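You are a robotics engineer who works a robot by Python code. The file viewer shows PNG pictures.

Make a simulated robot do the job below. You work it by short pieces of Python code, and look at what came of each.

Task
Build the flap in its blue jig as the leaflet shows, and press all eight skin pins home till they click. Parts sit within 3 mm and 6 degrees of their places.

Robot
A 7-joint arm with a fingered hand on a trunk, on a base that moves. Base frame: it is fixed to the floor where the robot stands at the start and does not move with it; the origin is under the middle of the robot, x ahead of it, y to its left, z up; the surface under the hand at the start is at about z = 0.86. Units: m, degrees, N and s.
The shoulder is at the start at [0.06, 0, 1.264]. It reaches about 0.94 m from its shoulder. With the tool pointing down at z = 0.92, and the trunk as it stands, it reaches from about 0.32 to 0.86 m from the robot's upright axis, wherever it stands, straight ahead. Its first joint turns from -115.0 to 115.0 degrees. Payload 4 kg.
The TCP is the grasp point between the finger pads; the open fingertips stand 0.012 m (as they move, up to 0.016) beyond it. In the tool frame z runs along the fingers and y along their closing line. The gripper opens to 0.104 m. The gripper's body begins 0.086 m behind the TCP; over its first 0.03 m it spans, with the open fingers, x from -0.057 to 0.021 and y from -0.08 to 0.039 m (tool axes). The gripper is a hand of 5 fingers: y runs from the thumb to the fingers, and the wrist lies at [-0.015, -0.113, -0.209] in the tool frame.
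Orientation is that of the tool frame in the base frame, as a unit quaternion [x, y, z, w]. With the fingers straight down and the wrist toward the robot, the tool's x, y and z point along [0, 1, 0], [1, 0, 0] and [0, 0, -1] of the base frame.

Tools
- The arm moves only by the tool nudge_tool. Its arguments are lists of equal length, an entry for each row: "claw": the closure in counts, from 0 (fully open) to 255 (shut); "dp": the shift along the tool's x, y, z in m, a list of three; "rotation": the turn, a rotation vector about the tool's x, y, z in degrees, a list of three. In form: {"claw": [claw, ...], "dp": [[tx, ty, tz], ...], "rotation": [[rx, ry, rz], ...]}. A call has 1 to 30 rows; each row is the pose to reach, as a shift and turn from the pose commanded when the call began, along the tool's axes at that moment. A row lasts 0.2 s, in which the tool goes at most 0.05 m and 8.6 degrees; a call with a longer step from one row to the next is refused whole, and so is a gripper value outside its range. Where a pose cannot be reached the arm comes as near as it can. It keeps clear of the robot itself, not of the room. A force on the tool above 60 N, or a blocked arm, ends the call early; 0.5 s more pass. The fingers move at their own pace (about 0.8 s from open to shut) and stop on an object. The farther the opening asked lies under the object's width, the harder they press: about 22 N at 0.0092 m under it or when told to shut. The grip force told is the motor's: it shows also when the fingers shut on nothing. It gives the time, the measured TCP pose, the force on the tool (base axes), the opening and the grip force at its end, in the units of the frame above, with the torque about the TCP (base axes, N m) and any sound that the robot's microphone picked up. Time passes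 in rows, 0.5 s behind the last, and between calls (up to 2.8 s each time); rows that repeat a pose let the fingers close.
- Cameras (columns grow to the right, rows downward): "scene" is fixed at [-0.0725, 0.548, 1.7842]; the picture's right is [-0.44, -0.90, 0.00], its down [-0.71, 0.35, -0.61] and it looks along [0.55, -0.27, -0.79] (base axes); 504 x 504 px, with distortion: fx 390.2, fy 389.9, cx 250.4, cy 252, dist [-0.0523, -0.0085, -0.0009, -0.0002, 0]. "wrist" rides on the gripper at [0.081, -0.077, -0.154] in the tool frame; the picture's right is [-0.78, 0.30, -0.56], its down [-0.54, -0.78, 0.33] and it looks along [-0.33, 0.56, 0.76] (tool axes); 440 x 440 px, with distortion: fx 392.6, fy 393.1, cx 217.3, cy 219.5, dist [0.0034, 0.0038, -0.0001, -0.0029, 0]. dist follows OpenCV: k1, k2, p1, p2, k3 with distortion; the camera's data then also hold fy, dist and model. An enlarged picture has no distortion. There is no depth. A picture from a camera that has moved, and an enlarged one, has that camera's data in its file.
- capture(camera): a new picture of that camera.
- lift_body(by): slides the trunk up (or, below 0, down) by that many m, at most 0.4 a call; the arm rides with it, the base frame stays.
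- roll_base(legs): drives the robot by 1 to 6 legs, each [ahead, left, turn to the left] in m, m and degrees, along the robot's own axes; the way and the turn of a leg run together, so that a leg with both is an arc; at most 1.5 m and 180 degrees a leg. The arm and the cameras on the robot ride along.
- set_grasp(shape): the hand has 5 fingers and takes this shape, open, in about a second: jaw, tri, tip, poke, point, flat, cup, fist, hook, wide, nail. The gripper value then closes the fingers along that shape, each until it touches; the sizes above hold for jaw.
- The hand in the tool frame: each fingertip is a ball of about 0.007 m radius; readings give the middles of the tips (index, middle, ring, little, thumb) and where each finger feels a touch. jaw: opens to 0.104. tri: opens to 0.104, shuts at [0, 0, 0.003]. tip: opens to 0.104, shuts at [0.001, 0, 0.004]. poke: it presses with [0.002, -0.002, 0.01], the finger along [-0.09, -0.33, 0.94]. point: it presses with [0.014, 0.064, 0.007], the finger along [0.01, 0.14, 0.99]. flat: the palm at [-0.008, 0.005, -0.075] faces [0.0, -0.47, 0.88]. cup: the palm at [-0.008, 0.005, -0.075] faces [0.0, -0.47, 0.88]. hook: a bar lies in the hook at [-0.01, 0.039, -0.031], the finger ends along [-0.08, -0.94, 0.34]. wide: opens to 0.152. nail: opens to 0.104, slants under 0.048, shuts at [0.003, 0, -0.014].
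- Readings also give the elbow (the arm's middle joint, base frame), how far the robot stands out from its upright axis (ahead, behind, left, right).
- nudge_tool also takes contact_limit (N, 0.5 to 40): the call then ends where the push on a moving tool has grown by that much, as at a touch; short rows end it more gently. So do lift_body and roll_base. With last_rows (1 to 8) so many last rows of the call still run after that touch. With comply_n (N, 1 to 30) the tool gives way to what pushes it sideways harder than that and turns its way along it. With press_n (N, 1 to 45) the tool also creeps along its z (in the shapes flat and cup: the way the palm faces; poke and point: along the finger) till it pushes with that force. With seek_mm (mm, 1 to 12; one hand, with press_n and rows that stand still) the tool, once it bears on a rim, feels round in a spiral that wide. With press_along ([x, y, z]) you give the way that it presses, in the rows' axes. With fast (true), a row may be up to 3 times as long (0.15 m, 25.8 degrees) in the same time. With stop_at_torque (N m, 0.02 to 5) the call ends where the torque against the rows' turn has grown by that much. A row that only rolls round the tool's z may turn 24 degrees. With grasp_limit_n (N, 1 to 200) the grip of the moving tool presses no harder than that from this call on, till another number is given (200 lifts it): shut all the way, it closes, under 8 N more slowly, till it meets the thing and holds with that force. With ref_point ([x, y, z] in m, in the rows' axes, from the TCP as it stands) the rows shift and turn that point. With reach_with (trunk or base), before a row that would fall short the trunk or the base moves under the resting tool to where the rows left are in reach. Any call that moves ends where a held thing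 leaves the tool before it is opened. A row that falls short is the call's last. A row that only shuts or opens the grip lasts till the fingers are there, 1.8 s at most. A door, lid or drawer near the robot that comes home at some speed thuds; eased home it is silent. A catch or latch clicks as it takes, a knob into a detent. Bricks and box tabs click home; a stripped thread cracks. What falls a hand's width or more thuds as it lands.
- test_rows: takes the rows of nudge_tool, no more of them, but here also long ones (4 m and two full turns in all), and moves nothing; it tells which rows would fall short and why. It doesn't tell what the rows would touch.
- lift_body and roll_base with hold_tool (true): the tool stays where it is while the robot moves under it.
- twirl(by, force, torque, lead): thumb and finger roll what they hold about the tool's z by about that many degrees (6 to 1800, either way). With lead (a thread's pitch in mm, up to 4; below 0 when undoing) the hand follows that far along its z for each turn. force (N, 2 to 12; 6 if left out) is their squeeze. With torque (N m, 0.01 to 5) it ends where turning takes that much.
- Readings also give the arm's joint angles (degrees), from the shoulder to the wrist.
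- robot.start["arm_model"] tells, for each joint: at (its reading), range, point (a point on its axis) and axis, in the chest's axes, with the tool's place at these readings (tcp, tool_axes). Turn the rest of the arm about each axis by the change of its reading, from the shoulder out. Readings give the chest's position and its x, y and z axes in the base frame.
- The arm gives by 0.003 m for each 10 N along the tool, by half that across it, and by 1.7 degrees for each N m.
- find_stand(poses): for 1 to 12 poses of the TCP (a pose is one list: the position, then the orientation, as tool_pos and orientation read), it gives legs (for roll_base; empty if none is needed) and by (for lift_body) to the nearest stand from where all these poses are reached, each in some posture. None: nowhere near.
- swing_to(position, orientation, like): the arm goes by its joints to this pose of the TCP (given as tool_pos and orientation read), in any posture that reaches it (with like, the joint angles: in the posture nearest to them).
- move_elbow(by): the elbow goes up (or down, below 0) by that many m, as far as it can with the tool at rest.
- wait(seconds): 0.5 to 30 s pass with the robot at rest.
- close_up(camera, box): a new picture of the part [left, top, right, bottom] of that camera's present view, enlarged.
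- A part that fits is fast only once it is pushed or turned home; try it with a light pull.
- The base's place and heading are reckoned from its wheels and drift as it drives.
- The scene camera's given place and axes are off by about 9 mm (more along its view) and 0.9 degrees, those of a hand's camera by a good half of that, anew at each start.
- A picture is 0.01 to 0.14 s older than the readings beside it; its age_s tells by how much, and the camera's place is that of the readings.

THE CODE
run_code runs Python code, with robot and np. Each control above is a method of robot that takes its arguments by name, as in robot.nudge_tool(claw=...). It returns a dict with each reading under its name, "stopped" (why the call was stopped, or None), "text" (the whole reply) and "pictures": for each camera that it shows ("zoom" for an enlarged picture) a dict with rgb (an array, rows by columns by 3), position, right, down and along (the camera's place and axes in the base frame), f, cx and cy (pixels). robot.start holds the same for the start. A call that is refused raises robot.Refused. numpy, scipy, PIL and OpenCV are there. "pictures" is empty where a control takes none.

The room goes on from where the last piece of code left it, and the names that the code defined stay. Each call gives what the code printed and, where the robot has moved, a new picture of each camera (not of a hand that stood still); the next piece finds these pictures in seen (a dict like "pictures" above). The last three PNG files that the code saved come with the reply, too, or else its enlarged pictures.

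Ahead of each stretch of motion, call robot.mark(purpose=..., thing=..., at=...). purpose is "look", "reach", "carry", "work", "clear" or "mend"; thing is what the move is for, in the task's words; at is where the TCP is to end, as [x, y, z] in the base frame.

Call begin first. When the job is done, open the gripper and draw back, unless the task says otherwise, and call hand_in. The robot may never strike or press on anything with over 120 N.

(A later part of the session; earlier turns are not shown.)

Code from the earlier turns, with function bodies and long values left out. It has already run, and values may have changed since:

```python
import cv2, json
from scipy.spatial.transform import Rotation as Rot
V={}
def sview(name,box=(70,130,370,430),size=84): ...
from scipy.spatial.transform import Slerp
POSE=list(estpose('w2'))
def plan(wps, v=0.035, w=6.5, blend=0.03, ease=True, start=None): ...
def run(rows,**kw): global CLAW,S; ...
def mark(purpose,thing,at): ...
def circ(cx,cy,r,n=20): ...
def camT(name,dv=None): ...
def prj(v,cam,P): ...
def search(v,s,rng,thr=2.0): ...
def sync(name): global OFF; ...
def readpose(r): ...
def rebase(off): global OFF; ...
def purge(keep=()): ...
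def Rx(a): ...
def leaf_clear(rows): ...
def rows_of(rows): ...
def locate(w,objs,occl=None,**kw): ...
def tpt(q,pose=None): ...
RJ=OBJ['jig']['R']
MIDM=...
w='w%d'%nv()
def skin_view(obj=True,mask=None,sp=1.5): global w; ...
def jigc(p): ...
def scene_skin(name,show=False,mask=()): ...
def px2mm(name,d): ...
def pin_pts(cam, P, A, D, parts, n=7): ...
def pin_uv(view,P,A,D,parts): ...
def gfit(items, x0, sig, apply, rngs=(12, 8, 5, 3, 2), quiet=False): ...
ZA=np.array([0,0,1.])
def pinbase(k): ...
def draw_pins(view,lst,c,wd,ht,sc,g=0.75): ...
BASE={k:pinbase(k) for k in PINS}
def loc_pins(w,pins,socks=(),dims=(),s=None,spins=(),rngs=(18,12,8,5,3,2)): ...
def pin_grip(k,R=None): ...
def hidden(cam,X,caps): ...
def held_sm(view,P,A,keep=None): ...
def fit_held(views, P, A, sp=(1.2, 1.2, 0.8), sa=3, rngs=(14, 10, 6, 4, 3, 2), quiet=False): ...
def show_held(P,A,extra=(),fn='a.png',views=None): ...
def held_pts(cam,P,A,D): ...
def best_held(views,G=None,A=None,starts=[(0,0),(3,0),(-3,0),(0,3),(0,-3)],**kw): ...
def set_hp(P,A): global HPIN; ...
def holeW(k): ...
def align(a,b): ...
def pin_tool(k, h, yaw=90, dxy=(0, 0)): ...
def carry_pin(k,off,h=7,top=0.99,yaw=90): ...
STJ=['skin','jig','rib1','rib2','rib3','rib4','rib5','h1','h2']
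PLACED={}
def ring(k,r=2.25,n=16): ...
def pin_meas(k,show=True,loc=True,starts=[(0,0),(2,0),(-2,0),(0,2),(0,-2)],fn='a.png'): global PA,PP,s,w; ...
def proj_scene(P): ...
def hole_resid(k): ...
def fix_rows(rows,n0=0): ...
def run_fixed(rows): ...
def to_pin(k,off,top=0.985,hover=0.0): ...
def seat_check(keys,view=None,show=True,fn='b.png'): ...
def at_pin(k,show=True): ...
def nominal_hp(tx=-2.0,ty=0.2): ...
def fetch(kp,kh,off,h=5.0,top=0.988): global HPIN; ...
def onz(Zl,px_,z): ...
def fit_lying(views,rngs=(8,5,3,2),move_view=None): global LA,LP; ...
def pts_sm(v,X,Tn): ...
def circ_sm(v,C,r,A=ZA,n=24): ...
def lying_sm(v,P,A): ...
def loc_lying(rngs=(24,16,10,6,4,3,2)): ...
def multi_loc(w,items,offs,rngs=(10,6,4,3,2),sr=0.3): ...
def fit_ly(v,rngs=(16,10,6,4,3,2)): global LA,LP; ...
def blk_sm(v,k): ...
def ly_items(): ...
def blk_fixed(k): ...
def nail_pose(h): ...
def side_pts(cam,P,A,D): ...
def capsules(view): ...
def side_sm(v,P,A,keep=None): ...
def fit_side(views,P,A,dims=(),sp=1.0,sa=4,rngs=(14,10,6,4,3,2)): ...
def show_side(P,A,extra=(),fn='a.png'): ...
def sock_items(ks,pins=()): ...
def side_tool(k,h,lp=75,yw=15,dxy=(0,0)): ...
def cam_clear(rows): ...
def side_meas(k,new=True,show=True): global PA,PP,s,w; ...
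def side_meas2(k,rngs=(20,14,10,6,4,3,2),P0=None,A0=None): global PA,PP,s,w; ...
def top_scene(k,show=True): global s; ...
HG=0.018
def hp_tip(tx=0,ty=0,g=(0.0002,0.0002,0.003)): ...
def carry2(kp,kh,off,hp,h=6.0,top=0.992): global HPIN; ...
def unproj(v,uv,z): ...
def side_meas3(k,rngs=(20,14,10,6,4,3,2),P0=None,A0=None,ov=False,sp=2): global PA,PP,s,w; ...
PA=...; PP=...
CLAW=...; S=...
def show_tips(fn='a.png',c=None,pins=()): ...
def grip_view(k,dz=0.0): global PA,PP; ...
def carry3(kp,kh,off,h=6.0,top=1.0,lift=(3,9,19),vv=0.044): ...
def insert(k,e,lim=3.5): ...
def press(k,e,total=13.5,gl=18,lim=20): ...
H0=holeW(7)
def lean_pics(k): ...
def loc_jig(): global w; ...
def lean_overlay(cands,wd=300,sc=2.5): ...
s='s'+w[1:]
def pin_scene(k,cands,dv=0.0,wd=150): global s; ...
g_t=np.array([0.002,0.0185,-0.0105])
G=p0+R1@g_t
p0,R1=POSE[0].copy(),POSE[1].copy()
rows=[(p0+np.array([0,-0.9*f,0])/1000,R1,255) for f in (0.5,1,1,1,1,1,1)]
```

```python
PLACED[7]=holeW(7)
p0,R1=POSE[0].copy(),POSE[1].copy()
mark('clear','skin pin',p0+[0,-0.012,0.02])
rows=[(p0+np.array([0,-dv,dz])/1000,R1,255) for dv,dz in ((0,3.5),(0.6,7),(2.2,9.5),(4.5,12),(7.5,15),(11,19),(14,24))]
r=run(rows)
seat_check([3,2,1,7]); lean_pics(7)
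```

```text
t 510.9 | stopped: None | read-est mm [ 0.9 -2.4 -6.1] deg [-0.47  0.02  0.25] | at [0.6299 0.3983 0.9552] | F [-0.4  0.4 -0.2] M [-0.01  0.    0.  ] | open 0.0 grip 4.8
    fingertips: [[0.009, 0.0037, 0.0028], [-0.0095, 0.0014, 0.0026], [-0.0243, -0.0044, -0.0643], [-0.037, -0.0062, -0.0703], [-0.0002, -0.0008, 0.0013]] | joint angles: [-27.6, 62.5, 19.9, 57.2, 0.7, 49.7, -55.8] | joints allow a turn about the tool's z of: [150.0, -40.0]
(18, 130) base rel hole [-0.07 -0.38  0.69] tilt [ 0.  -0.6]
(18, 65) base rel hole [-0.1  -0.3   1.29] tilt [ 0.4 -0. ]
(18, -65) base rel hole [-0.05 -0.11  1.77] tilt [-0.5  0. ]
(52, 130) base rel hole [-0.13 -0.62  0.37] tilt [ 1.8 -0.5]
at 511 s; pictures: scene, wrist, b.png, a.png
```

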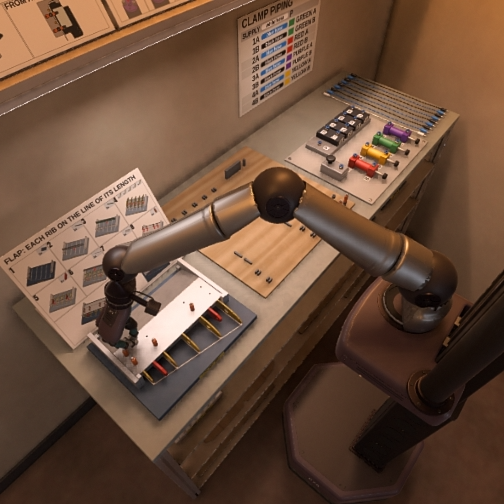

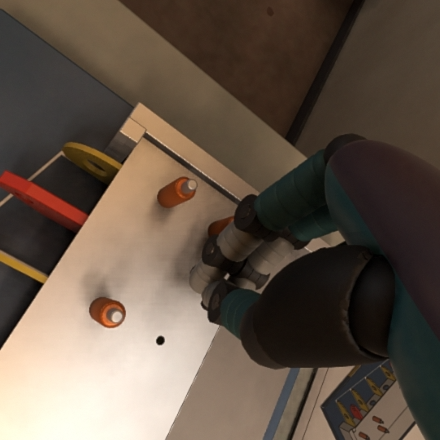

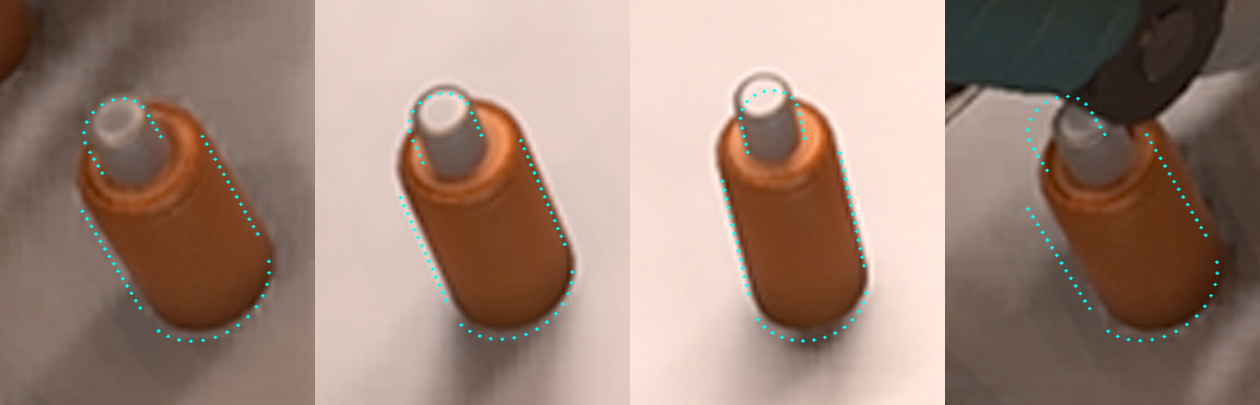

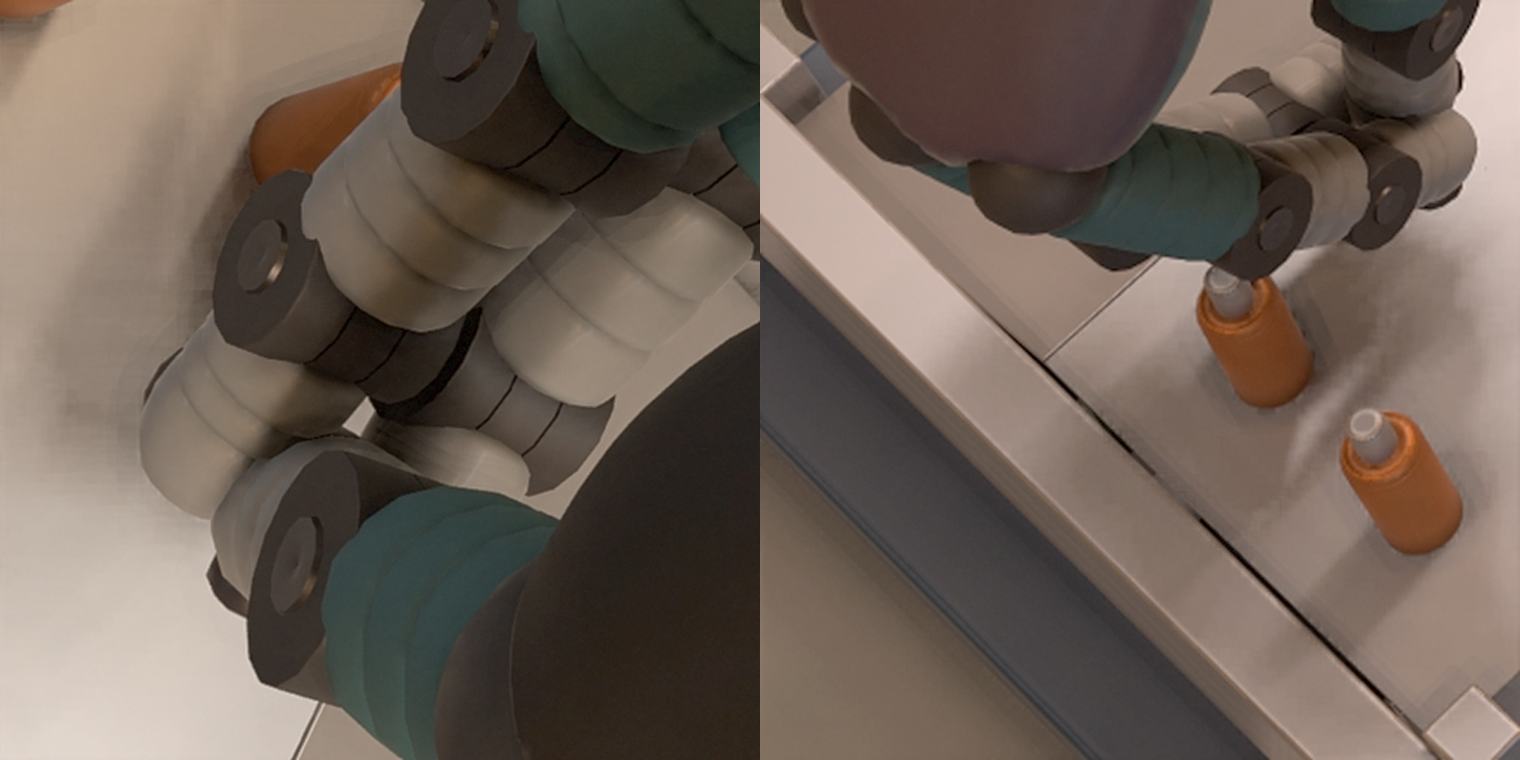

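```python
def to_pin2(k,off,top=0.992,rise=0.030,claw=204):
    rebase(off); p0,Rt=POSE[0].copy(),POSE[1].copy(); pg,Rp=pin_grip(k); sl_=Slerp([0,1],Rot.from_matrix(np.array([Rt,Rp])))
    mark('reach','skin pin',pg)
    d=pg-p0; d[2]=0; d/=np.linalg.norm(d)
    W_=[(p0+[0,0,rise],Rt,CLAW,0.017),(np.r_[(p0+d*0.05)[:2],top],sl_(0.04).as_matrix(),claw,0.035),(np.r_[(pg-d*0.05)[:2],0.966],sl_(0.97).as_matrix(),claw),(np.r_[pg[:2],0.938],Rp,claw,0.032),(pg,Rp,claw,0.012)]
    rows=plan(W_,v=0.047,w=7,blend=0.035); print(len(rows),[(round(float(np.linalg.norm((x[0]-p0)[:2])*1000)),round(float(x[0][2]*1000)),x[2]) for x in rows[:6]],[(round(float(np.linalg.norm((x[0]-pg)[:2])*1000)),round(float(x[0][2]*1000))) for x in rows[-8:]])
    return run_fixed(rows)
r=to_pin2('p8',np.array([0.0032,-0.0018,-0.0024]),rise=0.026,top=0.998)
at_pin('p8'); print('pin in hand',(POSE[1].T@(BASE['p8']+ZA*HG-POSE[0])*1000).round(2))
```

```text
25 [(0, 964, 255), (2, 980, 255), (31, 992, 223), (69, 997, 204), (116, 995, 204), (162, 993, 204)] [(102, 968), (57, 966), (26, 953), (2, 938), (0, 926), (0, 914), (0, 904), (0, 900)]
landing error removed mm [ 7.  -2.9  0.2]
t 517.1 | stopped: None | read-est mm [ 6.  -2.7  0.5] deg [-0.57  0.05  0.44] | at [ 0.5093 -0.4114  0.8999] | F [ 0.3 -0.4 -0.1] M [ 0.01 -0.    0.01] | open 0.0209 grip 0.0
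    fingertips: [[0.0077, 0.0171, 0.0042], [-0.009, 0.0178, 0.0047], [-0.0245, -0.0071, -0.0561], [-0.037, -0.0076, -0.0623], [0.0007, -0.0188, 0.0018]] | joint angles: [80.7, 55.5, 30.6, 95.2, 27.1, 18.9, -91.7] | joints allow a turn about the tool's z of: [360.0, -150.0]
   lands read-est [-1.1  0.2  0.2]
gfit inliers 337/346 med 0.24
tool vs plan [-0.65 -0.3  -0.07] [-0.56  0.07  0.35] sd [0.06 0.02 0.11] {}
OFF [ 0.0034 -0.0022 -0.0029] off the grip pose [-0.6 -0.3 -0.1]
pin in hand [0.92 2.36 3.42]
at 517 s; pictures: scene, wrist, a.png
```

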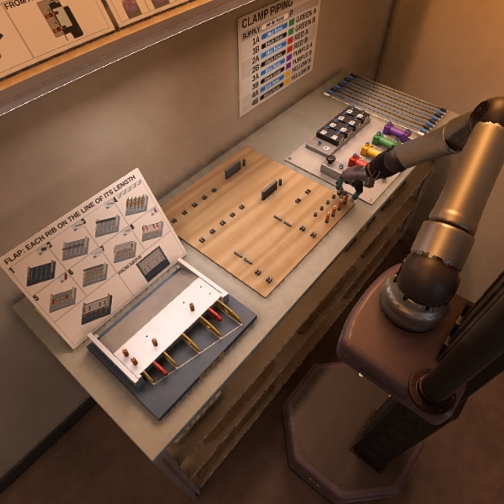

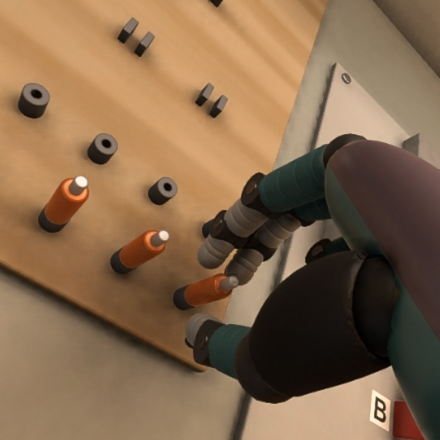

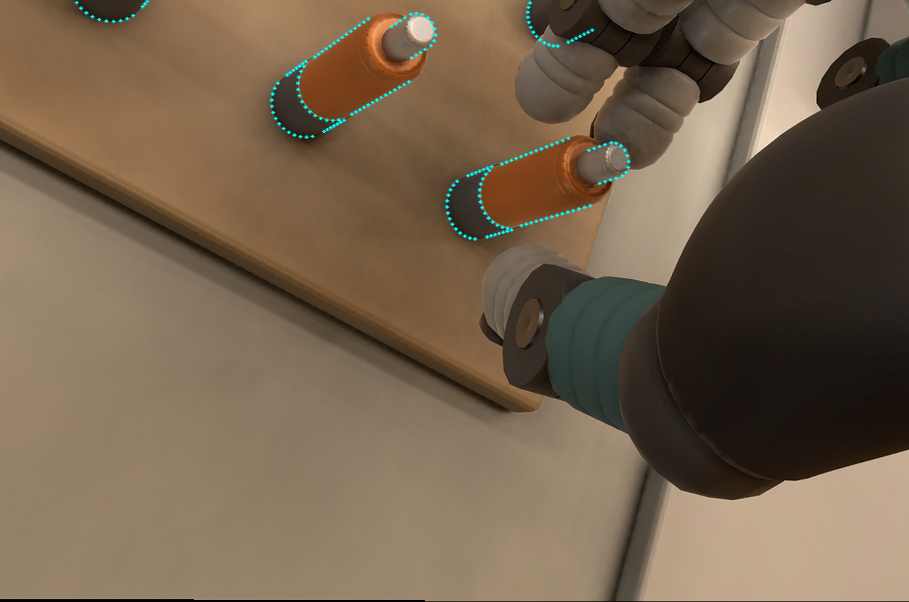

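```python
pg,Rp=pin_grip('p8'); pt=pg+[-0.0001,0,0]
r=run([(pt,Rp,216),(pt,Rp,255)],grasp_limit_n=5)
grip_view('p8')
```

```text
t 518.9 | stopped: None | read-est mm [0.6 1.2 0.6] deg [ 0.1   0.06 -0.03] | at [ 0.5163 -0.4143  0.9002] | F [-0.6  0.2 -0.3] M [-0.04  0.04  0.  ] | open 0.0028 grip 4.7
    fingertips: [[0.0087, 0.008, 0.0039], [-0.0088, 0.0093, 0.0046], [-0.0256, -0.0071, -0.0622], [-0.036, -0.0079, -0.0659], [0.0001, -0.0104, 0.0032]] | touch: [[0.0054, 0.0047, 0.0039], [-0.0053, 0.0052, 0.0044], -, -, [0.0005, -0.0043, 0.0028]] | joint angles: [80.4, 55.5, 30.4, 94.9, 27.4, 19.4, -91.0] | joints allow a turn about the tool's z of: [360.0, -150.0]
gfit inliers 271/281 med 0.17
tool vs plan [0.81 0.82 0.29] [ 0.18  0.14 -0.13] sd [0.07 0.03 0.14] {}
off the grip pose [0.7 0.8 0.3]
(0, 0) [0.69] grip pt [-0.14  1.16  3.02] tilt [ 0.2 -0.2] tip [-0.24  1.27 31.02]
(0, 3) [0.76] grip pt [-0.1   1.01  3.05] tilt [-0.1  0.5] tip [-0.06  0.75 31.05]
(3, 0) [0.6] grip pt [0.03 1.26 3.02] tilt [-0.8 -0.6] tip [ 0.44  1.55 31.02]
(-3, 0) [0.71] grip pt [-0.19  1.06  2.95] tilt [0.6 0.1] tip [-0.47  1.03 30.95]
(0, -3) [0.71] grip pt [-0.03  1.2   2.98] tilt [-0.1 -0.6] tip [ 0.04  1.49 30.98]
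base rel socket [-0.2   0.22  0.74] [ 0.7 -0.3]
at 519 s; pictures: scene, wrist, a.png
```

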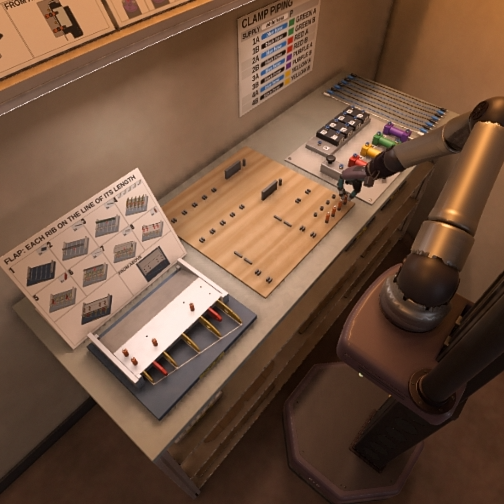

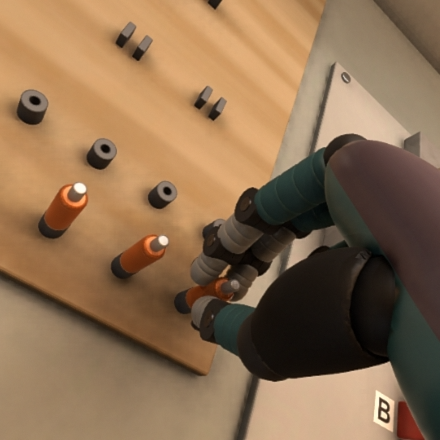

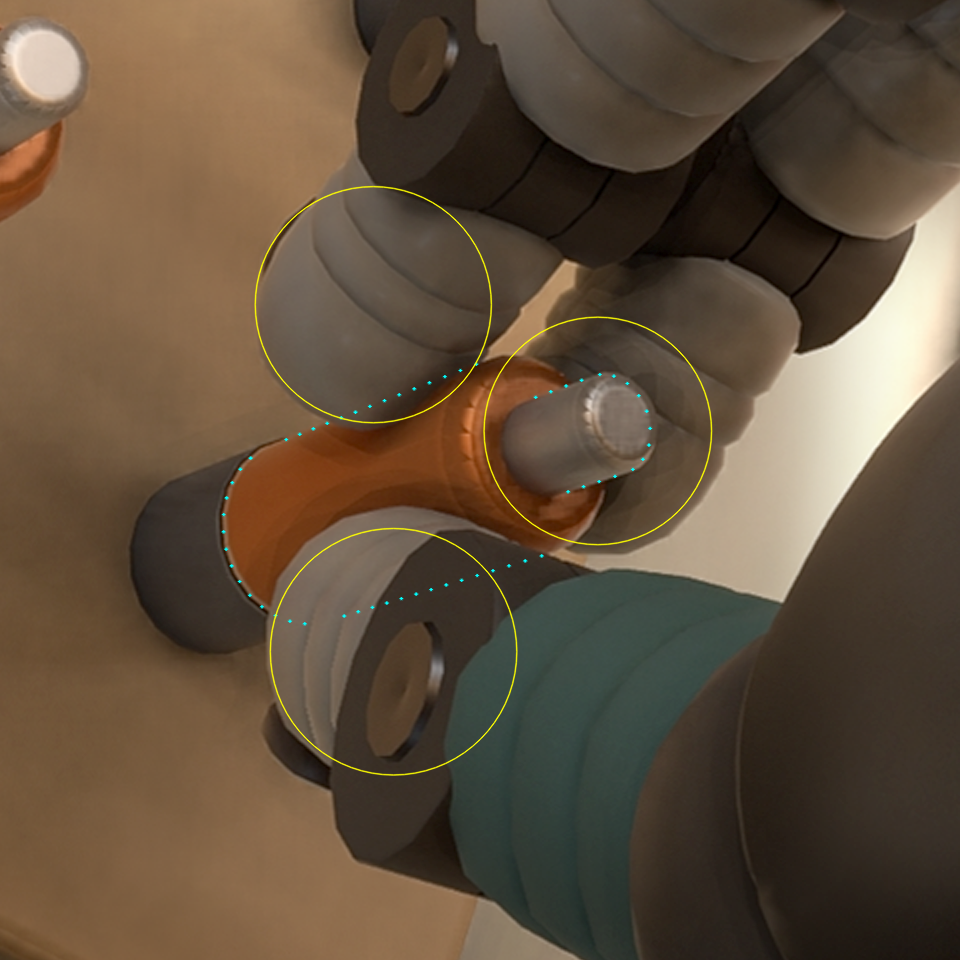

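```python
set_hp(PP,PA); p0,R1=POSE[0].copy(),POSE[1].copy()
mark('carry','skin pin',pin_tool(6,6)[0])
r=run([(p0+[0,0,z/1000],R1,255) for z in (1.5,3,4.5,6)])
grip_view('p8')
```

```text
t 520.1 | stopped: None | read-est mm [ 0.5 -1.6 -0.5] deg [-0.08 -0.08  0.1 ] | at [ 0.5171 -0.4134  0.9065] | F [-0.1 -0.9  0.7] M [ 0.01 -0.02  0.01] | open 0.0028 grip 5.2
    fingertips: [[0.0087, 0.008, 0.0039], [-0.0088, 0.0093, 0.0046], [-0.025, -0.0056, -0.0634], [-0.0374, -0.0067, -0.0687], [0.0001, -0.0104, 0.0032]] | touch: [[0.0049, 0.0052, 0.0037], [-0.0049, 0.0052, 0.0039], -, -, [0.0006, -0.0041, 0.0029]] | joint angles: [80.3, 54.6, 30.2, 95.0, 27.4, 20.0, -90.5] | joints allow a turn about the tool's z of: [360.0, -150.0]
gfit inliers 289/296 med 0.18
tool vs plan [ 0.26 -0.49 -0.26] [-0.02  0.    0.01] sd [0.07 0.03 0.14] {}
off the grip pose [1.  0.3 6. ]
(0, 0) [0.67] grip pt [-0.03  1.25  3.02] tilt [ 0.7 -0.3] tip [-0.39  1.4  31.02]
(0, 3) [0.72] grip pt [0.03 1.09 3.11] tilt [0.3 0.6] tip [-0.11  0.81 31.1 ]
(3, 0) [0.76] grip pt [-0.1   1.41  2.96] tilt [-0.5  0.1] tip [ 0.13  1.36 30.96]
(-3, 0) [0.69] grip pt [0.01 1.12 3.02] tilt [ 1.3 -0.5] tip [-0.64  1.38 31.02]
(0, -3) [0.62] grip pt [0.06 1.26 3.01] tilt [ 0.4 -0.5] tip [-0.14  1.5  31.01]
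base rel socket [ 0.6  -0.16  6.58] [ 0.2 -0.6]
at 520 s; pictures: scene, wrist, a.png
```

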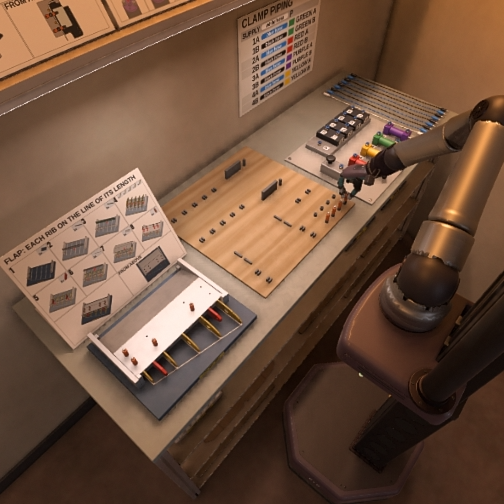

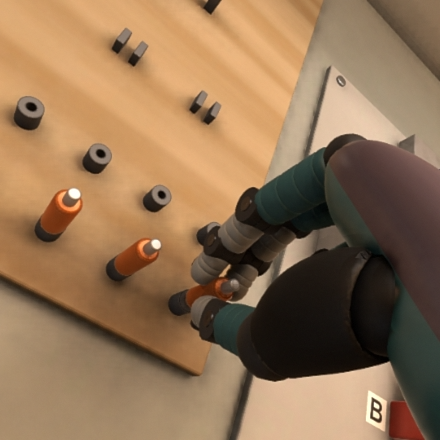

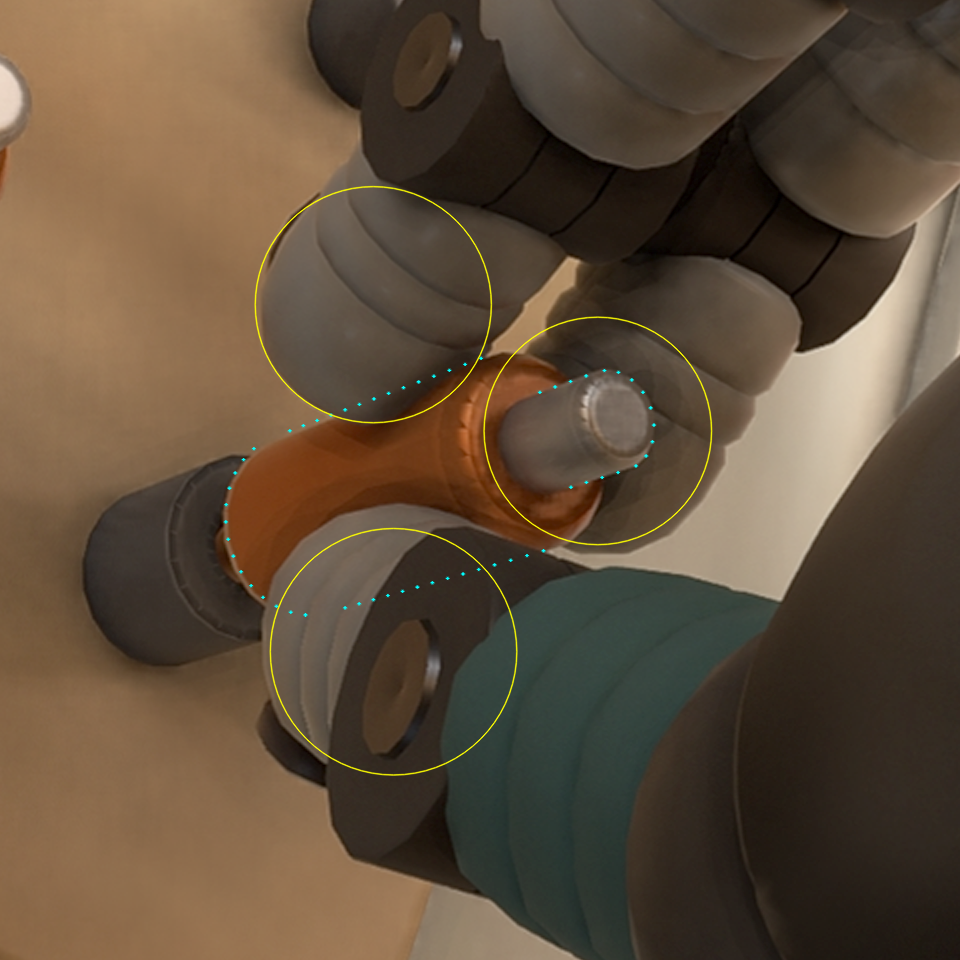

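```python
HPIN=hp_tip(0.3,0.0,(0.0,0.0012,0.0028))
r=carry3('p8',6,np.array([-0.0045,0.0016,-0.0018]))
if not r['stopped']:
    e=pin_meas(6); hr=hole_resid(6); print(hr)
```

```text
27 [(0, 910), (0, 916), (0, 926), (0, 935), (1, 954), (24, 967), (53, 977), (96, 980), (140, 982)] [(120, 998), (76, 997), (38, 992), (13, 979), (0, 967), (0, 958), (0, 955)]
clear of other pins 0.014
landing error removed mm [-2.8  0.3 -1.3]
t 526.7 | stopped: None | read-est mm [-2.9  1.  -2.7] deg [ 0.05 -0.1   0.2 ] | at [0.6318 0.3666 0.9558] | F [-0.7 -0.6 -0.4] M [ 0.   -0.01  0.  ] | open 0.0029 grip 5.2
    fingertips: [[0.0087, 0.008, 0.0039], [-0.0088, 0.0093, 0.0046], [-0.025, -0.0056, -0.0634], [-0.0374, -0.0067, -0.0687], [0.0008, -0.0102, 0.0031]] | touch: [[0.003, 0.0048, 0.0037], [-0.0052, 0.0051, 0.0042], -, -, [-0.0003, -0.0037, 0.003]] | joint angles: [-10.5, 59.7, 33.6, 73.3, 8.8, 35.6, -72.4] | joints allow a turn about the tool's z of: [190.0, -70.0]
   lands read-est [-0.1  0.7 -1.4]
w200/skin 343/382 0.45  w200/jig 134/219 0.56  w200/rib1 82/134 0.43  w200/rib3 30/75 1.31  w200/h1 100/134 0.34
w200 corr [-4.7  2.2 -1.5] [-0.22  0.13 -0.16] sd [0.07 0.1  0.11]
 score 0.87 tool vs plan mm [0.13 0.61 0.58] deg [-0.15 -0.03  0.03]
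(0, 0) [0.67 0.78] grip pt [0.18 0.8  1.89] tilt [ 1.2 -0.2] tip [-0.42  0.9  29.88]
(2, 0) [0.73 0.73] grip pt [0.2  0.81 1.92] tilt [ 1.4 -0.6] tip [-0.51  1.08 29.91]
(-2, 0) [0.64 0.85] grip pt [0.18 0.74 1.9 ] tilt [1.1 0.2] tip [-0.35  0.63 29.89]
(0, 2) [0.61 0.83] grip pt [0.18 0.79 1.89] tilt [ 1.1 -0.1] tip [-0.36  0.82 29.88]
(0, -2) [0.7  0.69] grip pt [0.17 0.82 1.92] tilt [ 1.4 -0.4] tip [-0.52  1.04 29.91]
tip rel hole [0.24 0.61 6.05] pin tilt [-0.8  0.4] OFF [-0.0047  0.0022 -0.0015]
[-0.1911  0.3225]
at 527 s; pictures: scene, wrist, a.png
```

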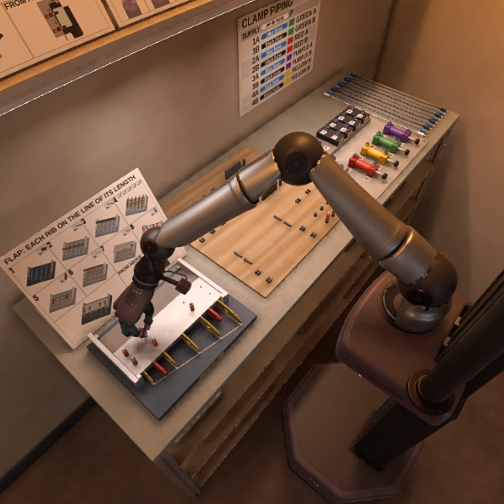

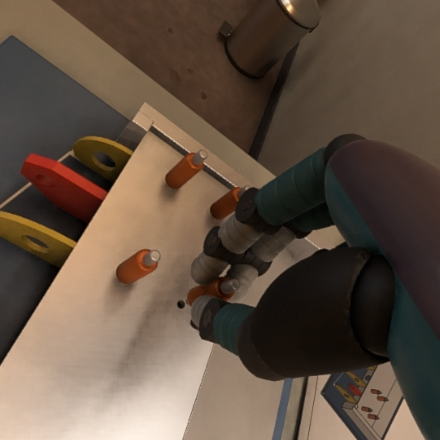

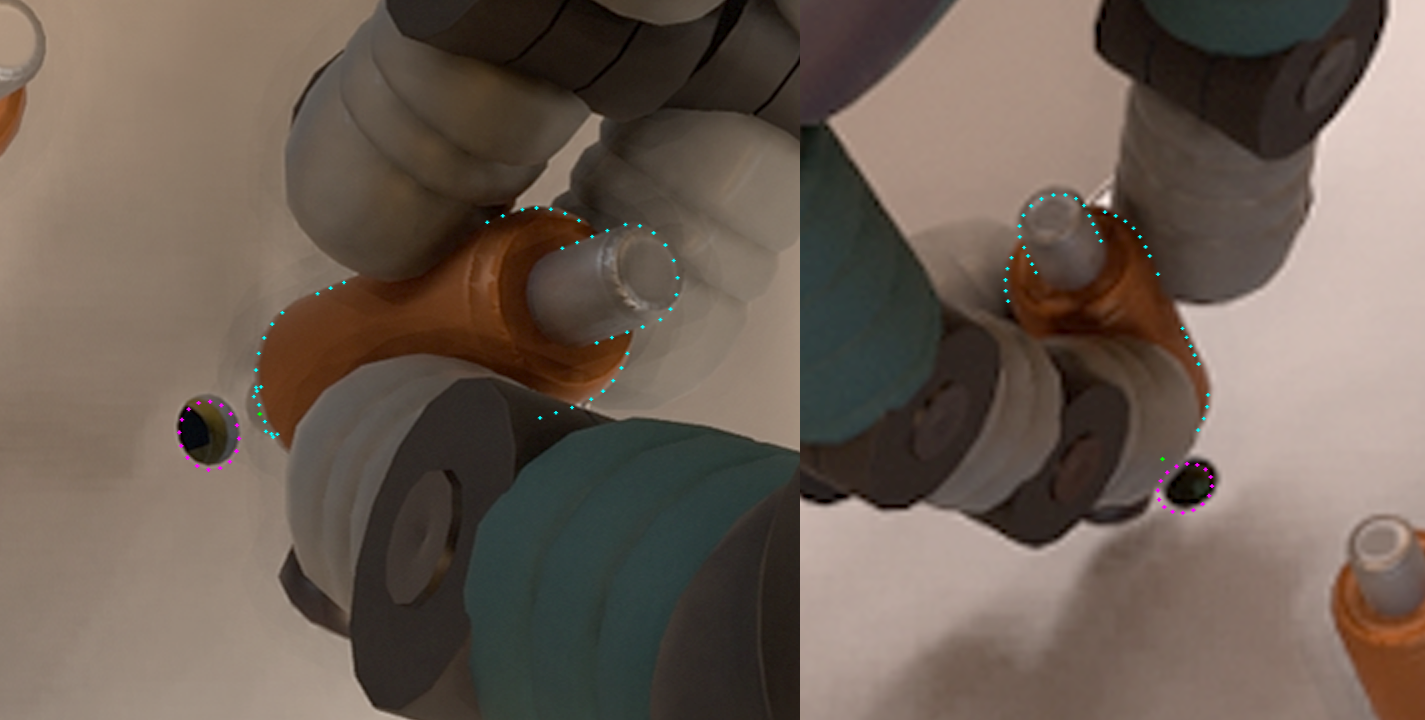

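```python
def insert2(k,e,hr,end=-3.6,lim=4):
    hs=[e[2]-1.2,e[2]-3.0]; fs=[0.7,1.0]; h=hs[-1]
    while h>end: h=max(h-1.8,end); hs.append(h); fs.append(1.0)
    rows=[pin_tool(k,h,dxy=e[:2]*(1-f)+hr*f)+(255,) for h,f in zip(hs,fs)]
    mark('carry','skin pin',rows[-1][0])
    return run(rows,contact_limit=lim)
r=insert2(6,e,hr*0.7)
e=pin_meas(6)
```

```text
t 528.3 | stopped: None | read-est mm [-0.2  0.2  1.6] deg [-0.17 -0.3   0.32] | at [0.629  0.3675 0.944 ] | F [0.  0.3 2.4] M [-0.   -0.01 -0.02] | open 0.0039 grip 4.8
    fingertips: [[0.0087, 0.008, 0.0039], [-0.0088, 0.0093, 0.0046], [-0.0251, -0.0056, -0.0637], [-0.0374, -0.0067, -0.0687], [0.0009, -0.0097, 0.0029]] | touch: [[0.005, 0.0063, 0.0038], [-0.0051, 0.0056, 0.0048], -, -, [0.0, -0.0037, 0.0037]] | joint angles: [-10.5, 61.0, 33.6, 72.6, 8.8, 35.8, -72.7] | joints allow a turn about the tool's z of: [190.0, -70.0]
w201/skin 346/371 0.43  w201/jig 134/225 0.75  w201/rib1 96/125 0.44  w201/rib3 28/77 1.60  w201/h1 100/138 0.45
w201 corr [-4.3  1.8 -1.7] [-0.2  0.2 -0.2] sd [0.06 0.11 0.11]
 score 0.86 tool vs plan mm [ 0.39 -0.11 -0.  ] deg [-0.28 -0.1   0.02]
(0, 0) [0.71 0.89] grip pt [0.52 1.18 1.21] tilt [1.1 1.8] tip [-0.04  0.29 29.19]
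(2, 0) [0.8  0.74] grip pt [0.5  1.32 1.09] tilt [1.4 0.9] tip [-0.16  0.87 29.08]
(-2, 0) [0.71 0.92] grip pt [0.5  1.18 1.21] tilt [1.1 1.9] tip [-0.06  0.25 29.19]
(0, 2) [0.68 0.9 ] grip pt [0.54 1.19 1.18] tilt [1.  1.8] tip [ 0.06  0.29 29.16]
(0, -2) [0.65 0.87] grip pt [0.52 1.17 1.28] tilt [1.3 1.7] tip [-0.12  0.32 29.26]
tip rel hole [-0.15 -0.15 -1.26] pin tilt [-0.2  1.9] OFF [-0.0043  0.0018 -0.0017]
at 528 s; pictures: scene, wrist, a.png
```

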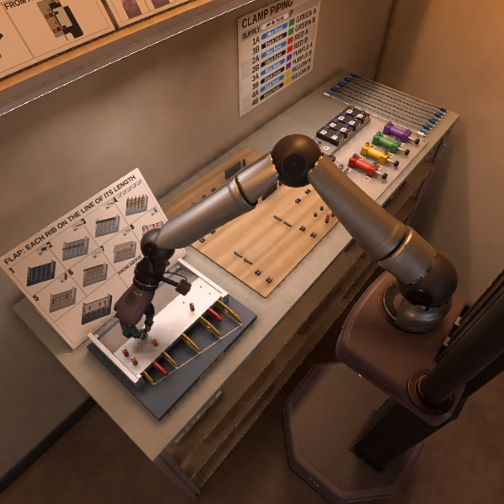

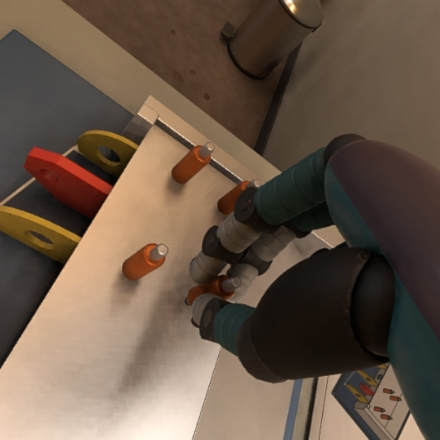

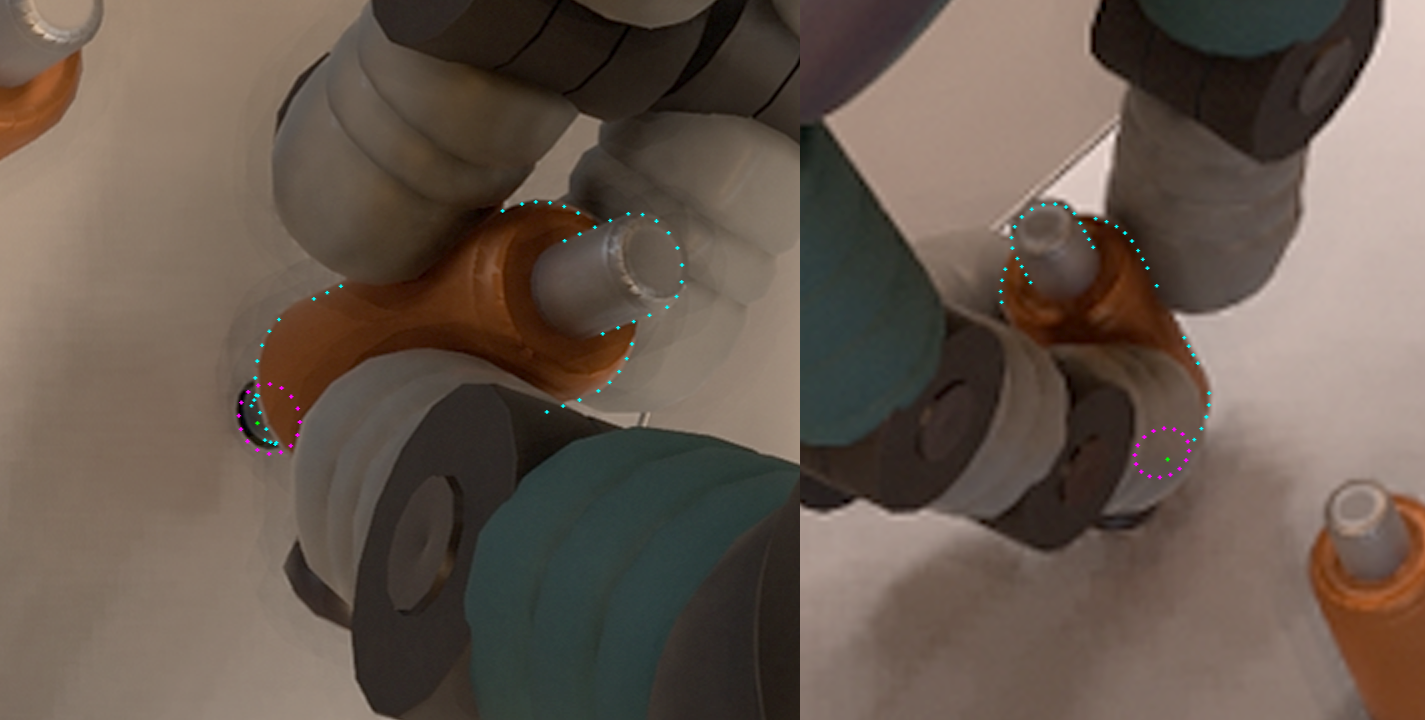

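```python
def push(k,n,nrows,gl=None,f=0.8):
    p0,R1=POSE[0].copy(),POSE[1].copy(); g=RJ.T@(PP+PA*HG-holeW(k))*1000; print('pinch off axis',g.round(2))
    rows=[(p0+RJ@np.r_[-f*g[:2]*min((i+1)/2,1),0]/1000,R1,CLAW) for i in range(nrows)]
    mark('work','skin pin',p0-[0,0,0.007])
    kw=dict(press_n=n,press_along=(R1.T@(-RJ[:,2])).tolist())
    if gl: kw['grasp_limit_n']=gl
    return run(rows,**kw)
r=push(6,9,6,gl=7)
e=pin_meas(6)
```

```text
pinch off axis [-0.23  0.8  26.72]
t 529.6 | stopped: None | read-est mm [0. 0. 0.] deg [0. 0. 0.] | at [0.6296 0.3665 0.9429] | F [0.4 0.2 5.7] M [ 0.    0.01 -0.02] | open 0.0034 grip 7.2
    mean force: [0.21, 0.88, 5.24] | fingertips: [[0.009, 0.0069, 0.0043], [-0.0095, 0.008, 0.0043], [-0.0255, -0.0037, -0.0649], [-0.0372, -0.006, -0.0707], [0.0004, -0.0077, 0.0017]] | touch: [[0.0047, 0.005, 0.0041], [-0.006, 0.0055, 0.0045], -, -, [-0.0002, -0.0033, 0.0036]] | joint angles: [-10.4, 61.5, 33.7, 72.4, 8.8, 35.5, -72.9] | joints allow a turn about the tool's z of: [190.0, -70.0]
w202/skin 343/370 0.44  w202/jig 138/226 0.84  w202/rib1 97/119 0.53  w202/rib3 41/80 1.36  w202/h1 101/140 0.45
w202 corr [-4.6  2.3 -2. ] [-0.24  0.24 -0.16] sd [0.06 0.1  0.1 ]
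 score 0.87 tool vs plan mm [ 0.17  0.91 -0.72] deg [-0.22  0.19 -0.21]
(0, 0) [0.63 0.73] grip pt [0.27 1.84 0.57] tilt [-0.2  2.4] tip [ 0.34  0.69 28.55]
(2, 0) [0.67 0.38] grip pt [0.23 1.99 0.88] tilt [0.8 0.6] tip [-0.18  1.7  28.88]
(-2, 0) [0.63 0.74] grip pt [0.16 1.84 0.41] tilt [-0.5  3.3] tip [ 0.42  0.2  28.36]
(0, 2) [0.81 0.61] grip pt [0.14 2.03 0.19] tilt [-0.6  2.3] tip [ 0.45  0.91 28.17]
(0, -2) [0.69 0.57] grip pt [0.19 2.02 0.83] tilt [0.7 0.9] tip [-0.14  1.57 28.83]
tip rel hole [-0.13  0.3  -3.68] pin tilt [1.6 2.2] OFF [-0.0046  0.0023 -0.002 ]
at 530 s; pictures: scene, wrist, a.png
```

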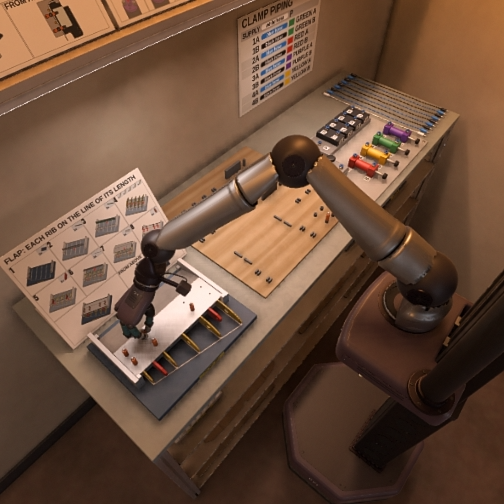

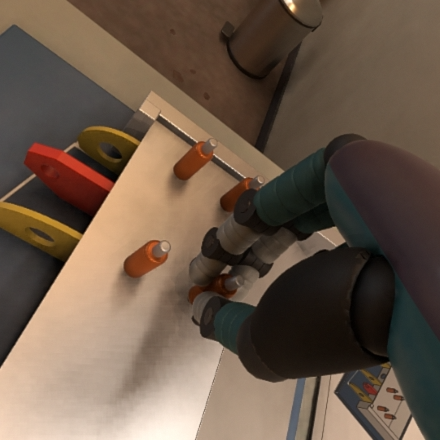

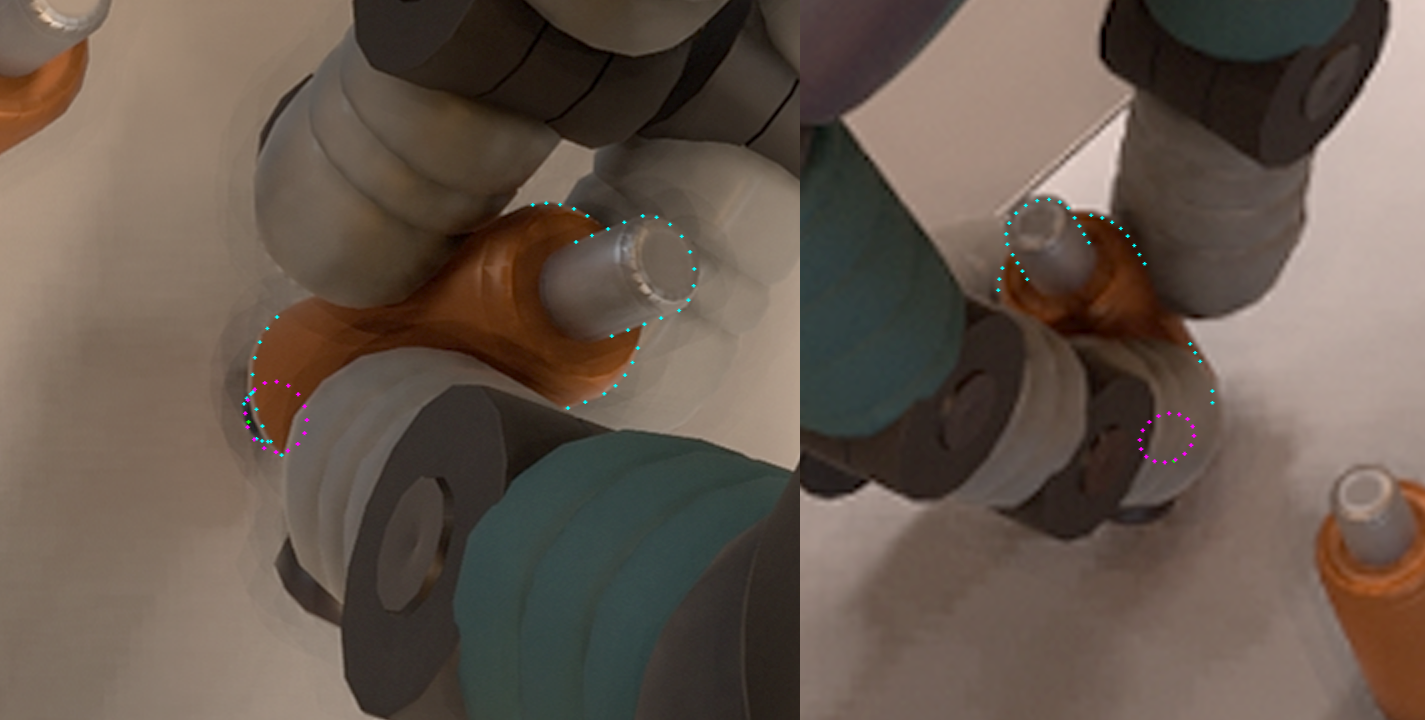

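```python
def loosen(k,lag=4.0,hT=53.0):
    p0,R1=POSE[0].copy(),POSE[1].copy(); up=(holeW(k)[2]+hT/1000-p0[2])*1000+lag
    mark('clear','skin pin',p0+[0,0,(up-lag)/1000])
    rows=[(p0+[0,0,z/1000],R1,c) for z,c in ((lag*0.6,240),(lag,214),(lag+3,214),(lag+11,214),(up-7,214),(up,214))]
    r=run(rows); POSE[0]=POSE[0]-[0,0,lag/1000]; return r
r=loosen(6)
def stand_meas(k,dep=3.7,show=True):
    global w,s,PP,PA
    POSE[:]=[readpose(S)[0],POSE[1]]
    skin_view(mask=MIDM); cam=camT(w)
    for q in list(PLACED.values())+[holeW(k)+ZA*0.006]:
        uv,d=prj(V[w],cam,np.array([q,q+ZA*0.034]))
        if (d>0.02).all():
            pts=np.vstack([circ(uv[i,0],uv[i,1],V[w]['f']*0.009/d[i]) for i in (0,1)]).astype(np.float32); V[w]['mask']=V[w]['mask']+[[tuple(x) for x in cv2.convexHull(pts)[:,0]]]
    locate(w,STJ,sp=1.3,sr=0.3); sync(w); V[w]['mask']=[]
    s='s'+w[1:]; cs=proj_scene(holeW(k)+[0,0,0.02]); sview(s,(int(cs[0])-20,int(cs[1])-22,int(cs[0])+20,int(cs[1])+18),size=40); V[s]['mask']=[]
    best=None
    for tu,tv in ((0,0),(0,4),(4,0),(0,-4),(-4,0),(0,10),(0,-10),(10,0),(-10,0)):
        st={}
        def ap(x): st['A']=Rot.from_rotvec([-x[4],x[3],0]).apply(RJ[:,2]); st['P']=holeW(k)+np.r_[x[:2],0]+st['A']*x[2]
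        x0=np.array([0,0,0.010-dep/1000,np.radians(tu),np.radians(tv)]); ap(x0); keep={v:held_sm(v,st['P'],st['A']) for v in (w,s)}
        x,sd=gfit(lambda:[(v,held_sm(v,st['P'],st['A'],keep[v])) for v in (w,s)],x0,[0.0005,0.0005,0.0015,0.07,0.07],ap,(20,14,10,6,4,3,2),quiet=True); ap(x); sc=[]
        for v in (w,s):
            off,wt=search(V[v],held_sm(v,st['P'],st['A'],keep[v]),2,1.2); sc.append(((abs(off)<1)*(wt>0)).mean())
        if best is None or sum(sc)>best[0]: best=(sum(sc),x,st['P'],st['A'],sc)
        if sum(sc)>1.6: break
    _,x,PP,PA,sc=best; print('score',np.round(sc,2),'off',(x[:2]*1000).round(2),'depth',round(10-x[2]*1000,2),'lean',np.degrees(x[3:]).round(1),'top in tool',(POSE[1].T@(PP+PA*0.033-POSE[0])*1000).round(1))
    if show: show_held(PP,PA,[ring(k)])
    purge([w,s])
stand_meas(6)
```

```text
t 531.5 | stopped: None | read-est mm [-0.3  0.  -3.9] deg [ 0.   -0.14  0.21] | at [0.6297 0.3674 0.9747] | F [-0.2 -0.6 -0.9] M [-0.02  0.02 -0.02] | open 0.0182 grip 0.1
    fingertips: [[0.0085, 0.0157, 0.0039], [-0.0092, 0.0142, 0.0045], [-0.0252, -0.0059, -0.0561], [-0.0364, -0.0076, -0.062], [0.0, -0.0155, 0.0029]] | joint angles: [-10.3, 58.2, 33.9, 72.8, 8.9, 37.9, -71.1] | joints allow a turn about the tool's z of: [190.0, -70.0]
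w203/skin 292/336 0.37  w203/jig 129/199 0.54  w203/rib1 77/79 0.38  w203/rib3 31/96 1.02  w203/h1 103/129 0.41
w203 corr [-4.9  3.  -1.9] [-0.2   0.22 -0.12] sd [0.11 0.12 0.15]
 score 0.88 tool vs plan mm [-0.41  0.26 -0.32] deg [-0.2   0.1   0.08]
score [0.76 0.89] off [-0.64 -0.03] depth 3.44 lean [-0.6  1. ] top in tool [ 0.8  1.  13.2]
at 531 s; pictures: scene, wrist, a.png
```

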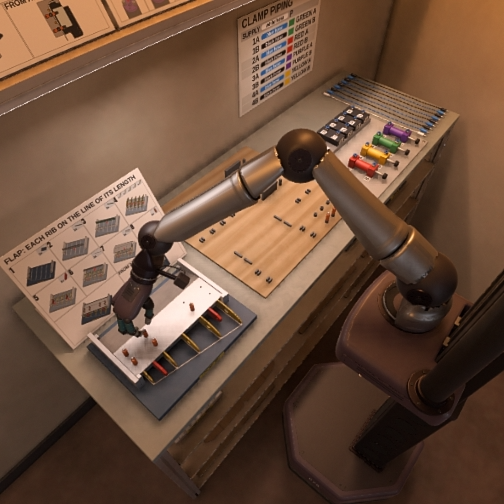

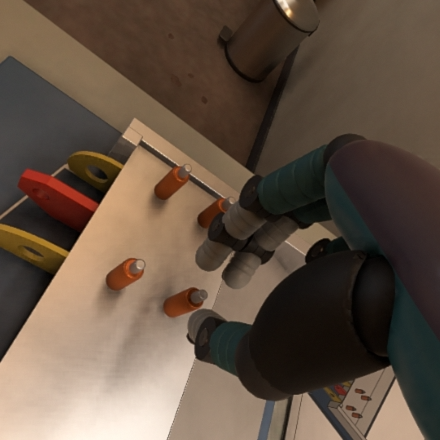

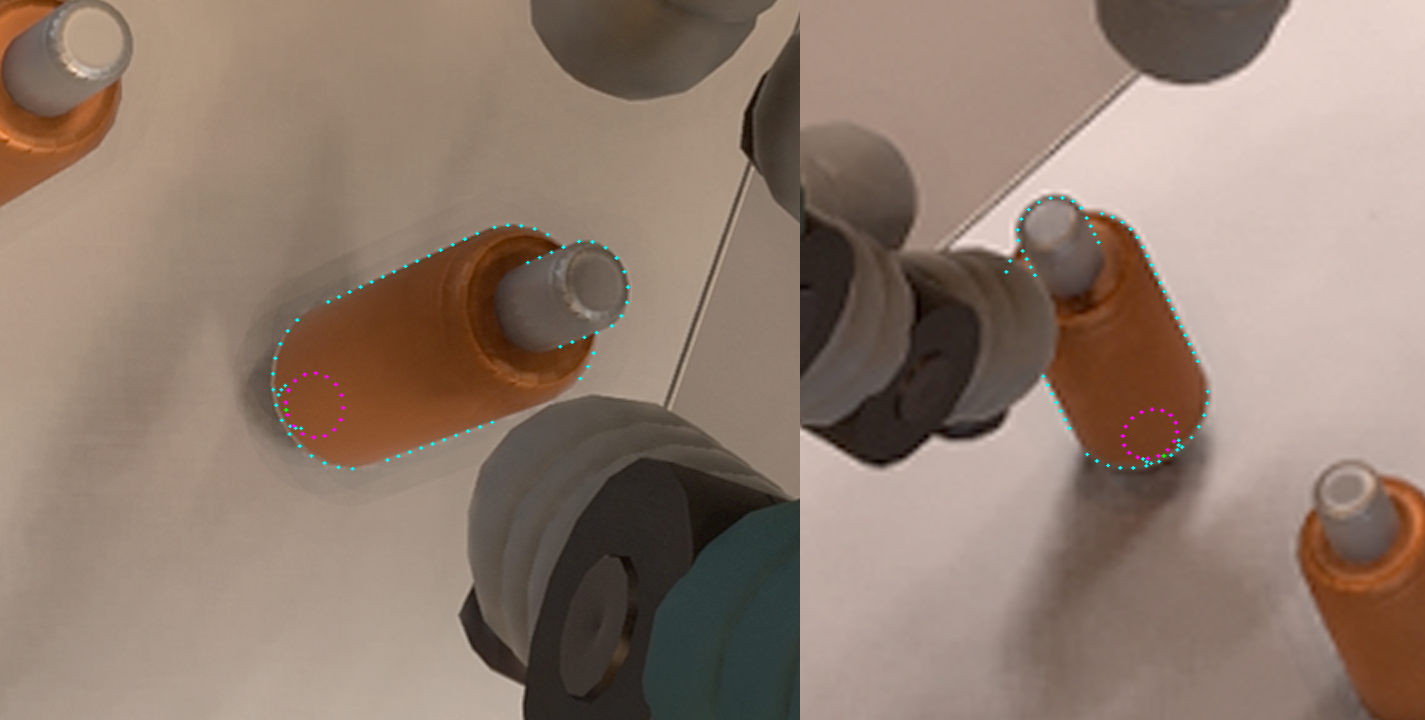

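```python
TOPW=PP+PA*0.033
p0,R1=POSE[0].copy(),POSE[1].copy()
pt=TOPW-R1@np.array([0.0,0.0,0.0145])
mark('work','skin pin',pt-[0,0,0.013])
r=run([(pt,R1,255)],grasp_limit_n=16)
lean_pics(6)
```

```text
t 532.4 | stopped: None | read-est mm [-0.9 -1.1 -0.3] deg [ 0.2  -0.24  0.13] | at [0.6283 0.3687 0.9718] | F [ 0.9  0.2 -0.8] M [ 0.   -0.02  0.02] | open 0.0 grip 11.5
    fingertips: [[0.0084, 0.0037, 0.0047], [-0.0076, 0.0047, 0.0041], [-0.0247, -0.0078, -0.0559], [-0.0364, -0.0076, -0.062], [-0.0007, -0.0057, 0.0037]] | joint angles: [-10.4, 58.0, 33.9, 73.0, 8.9, 37.9, -71.0] | joints allow a turn about the tool's z of: [190.0, -70.0]
at 533 s; pictures: scene, wrist, a.png
```

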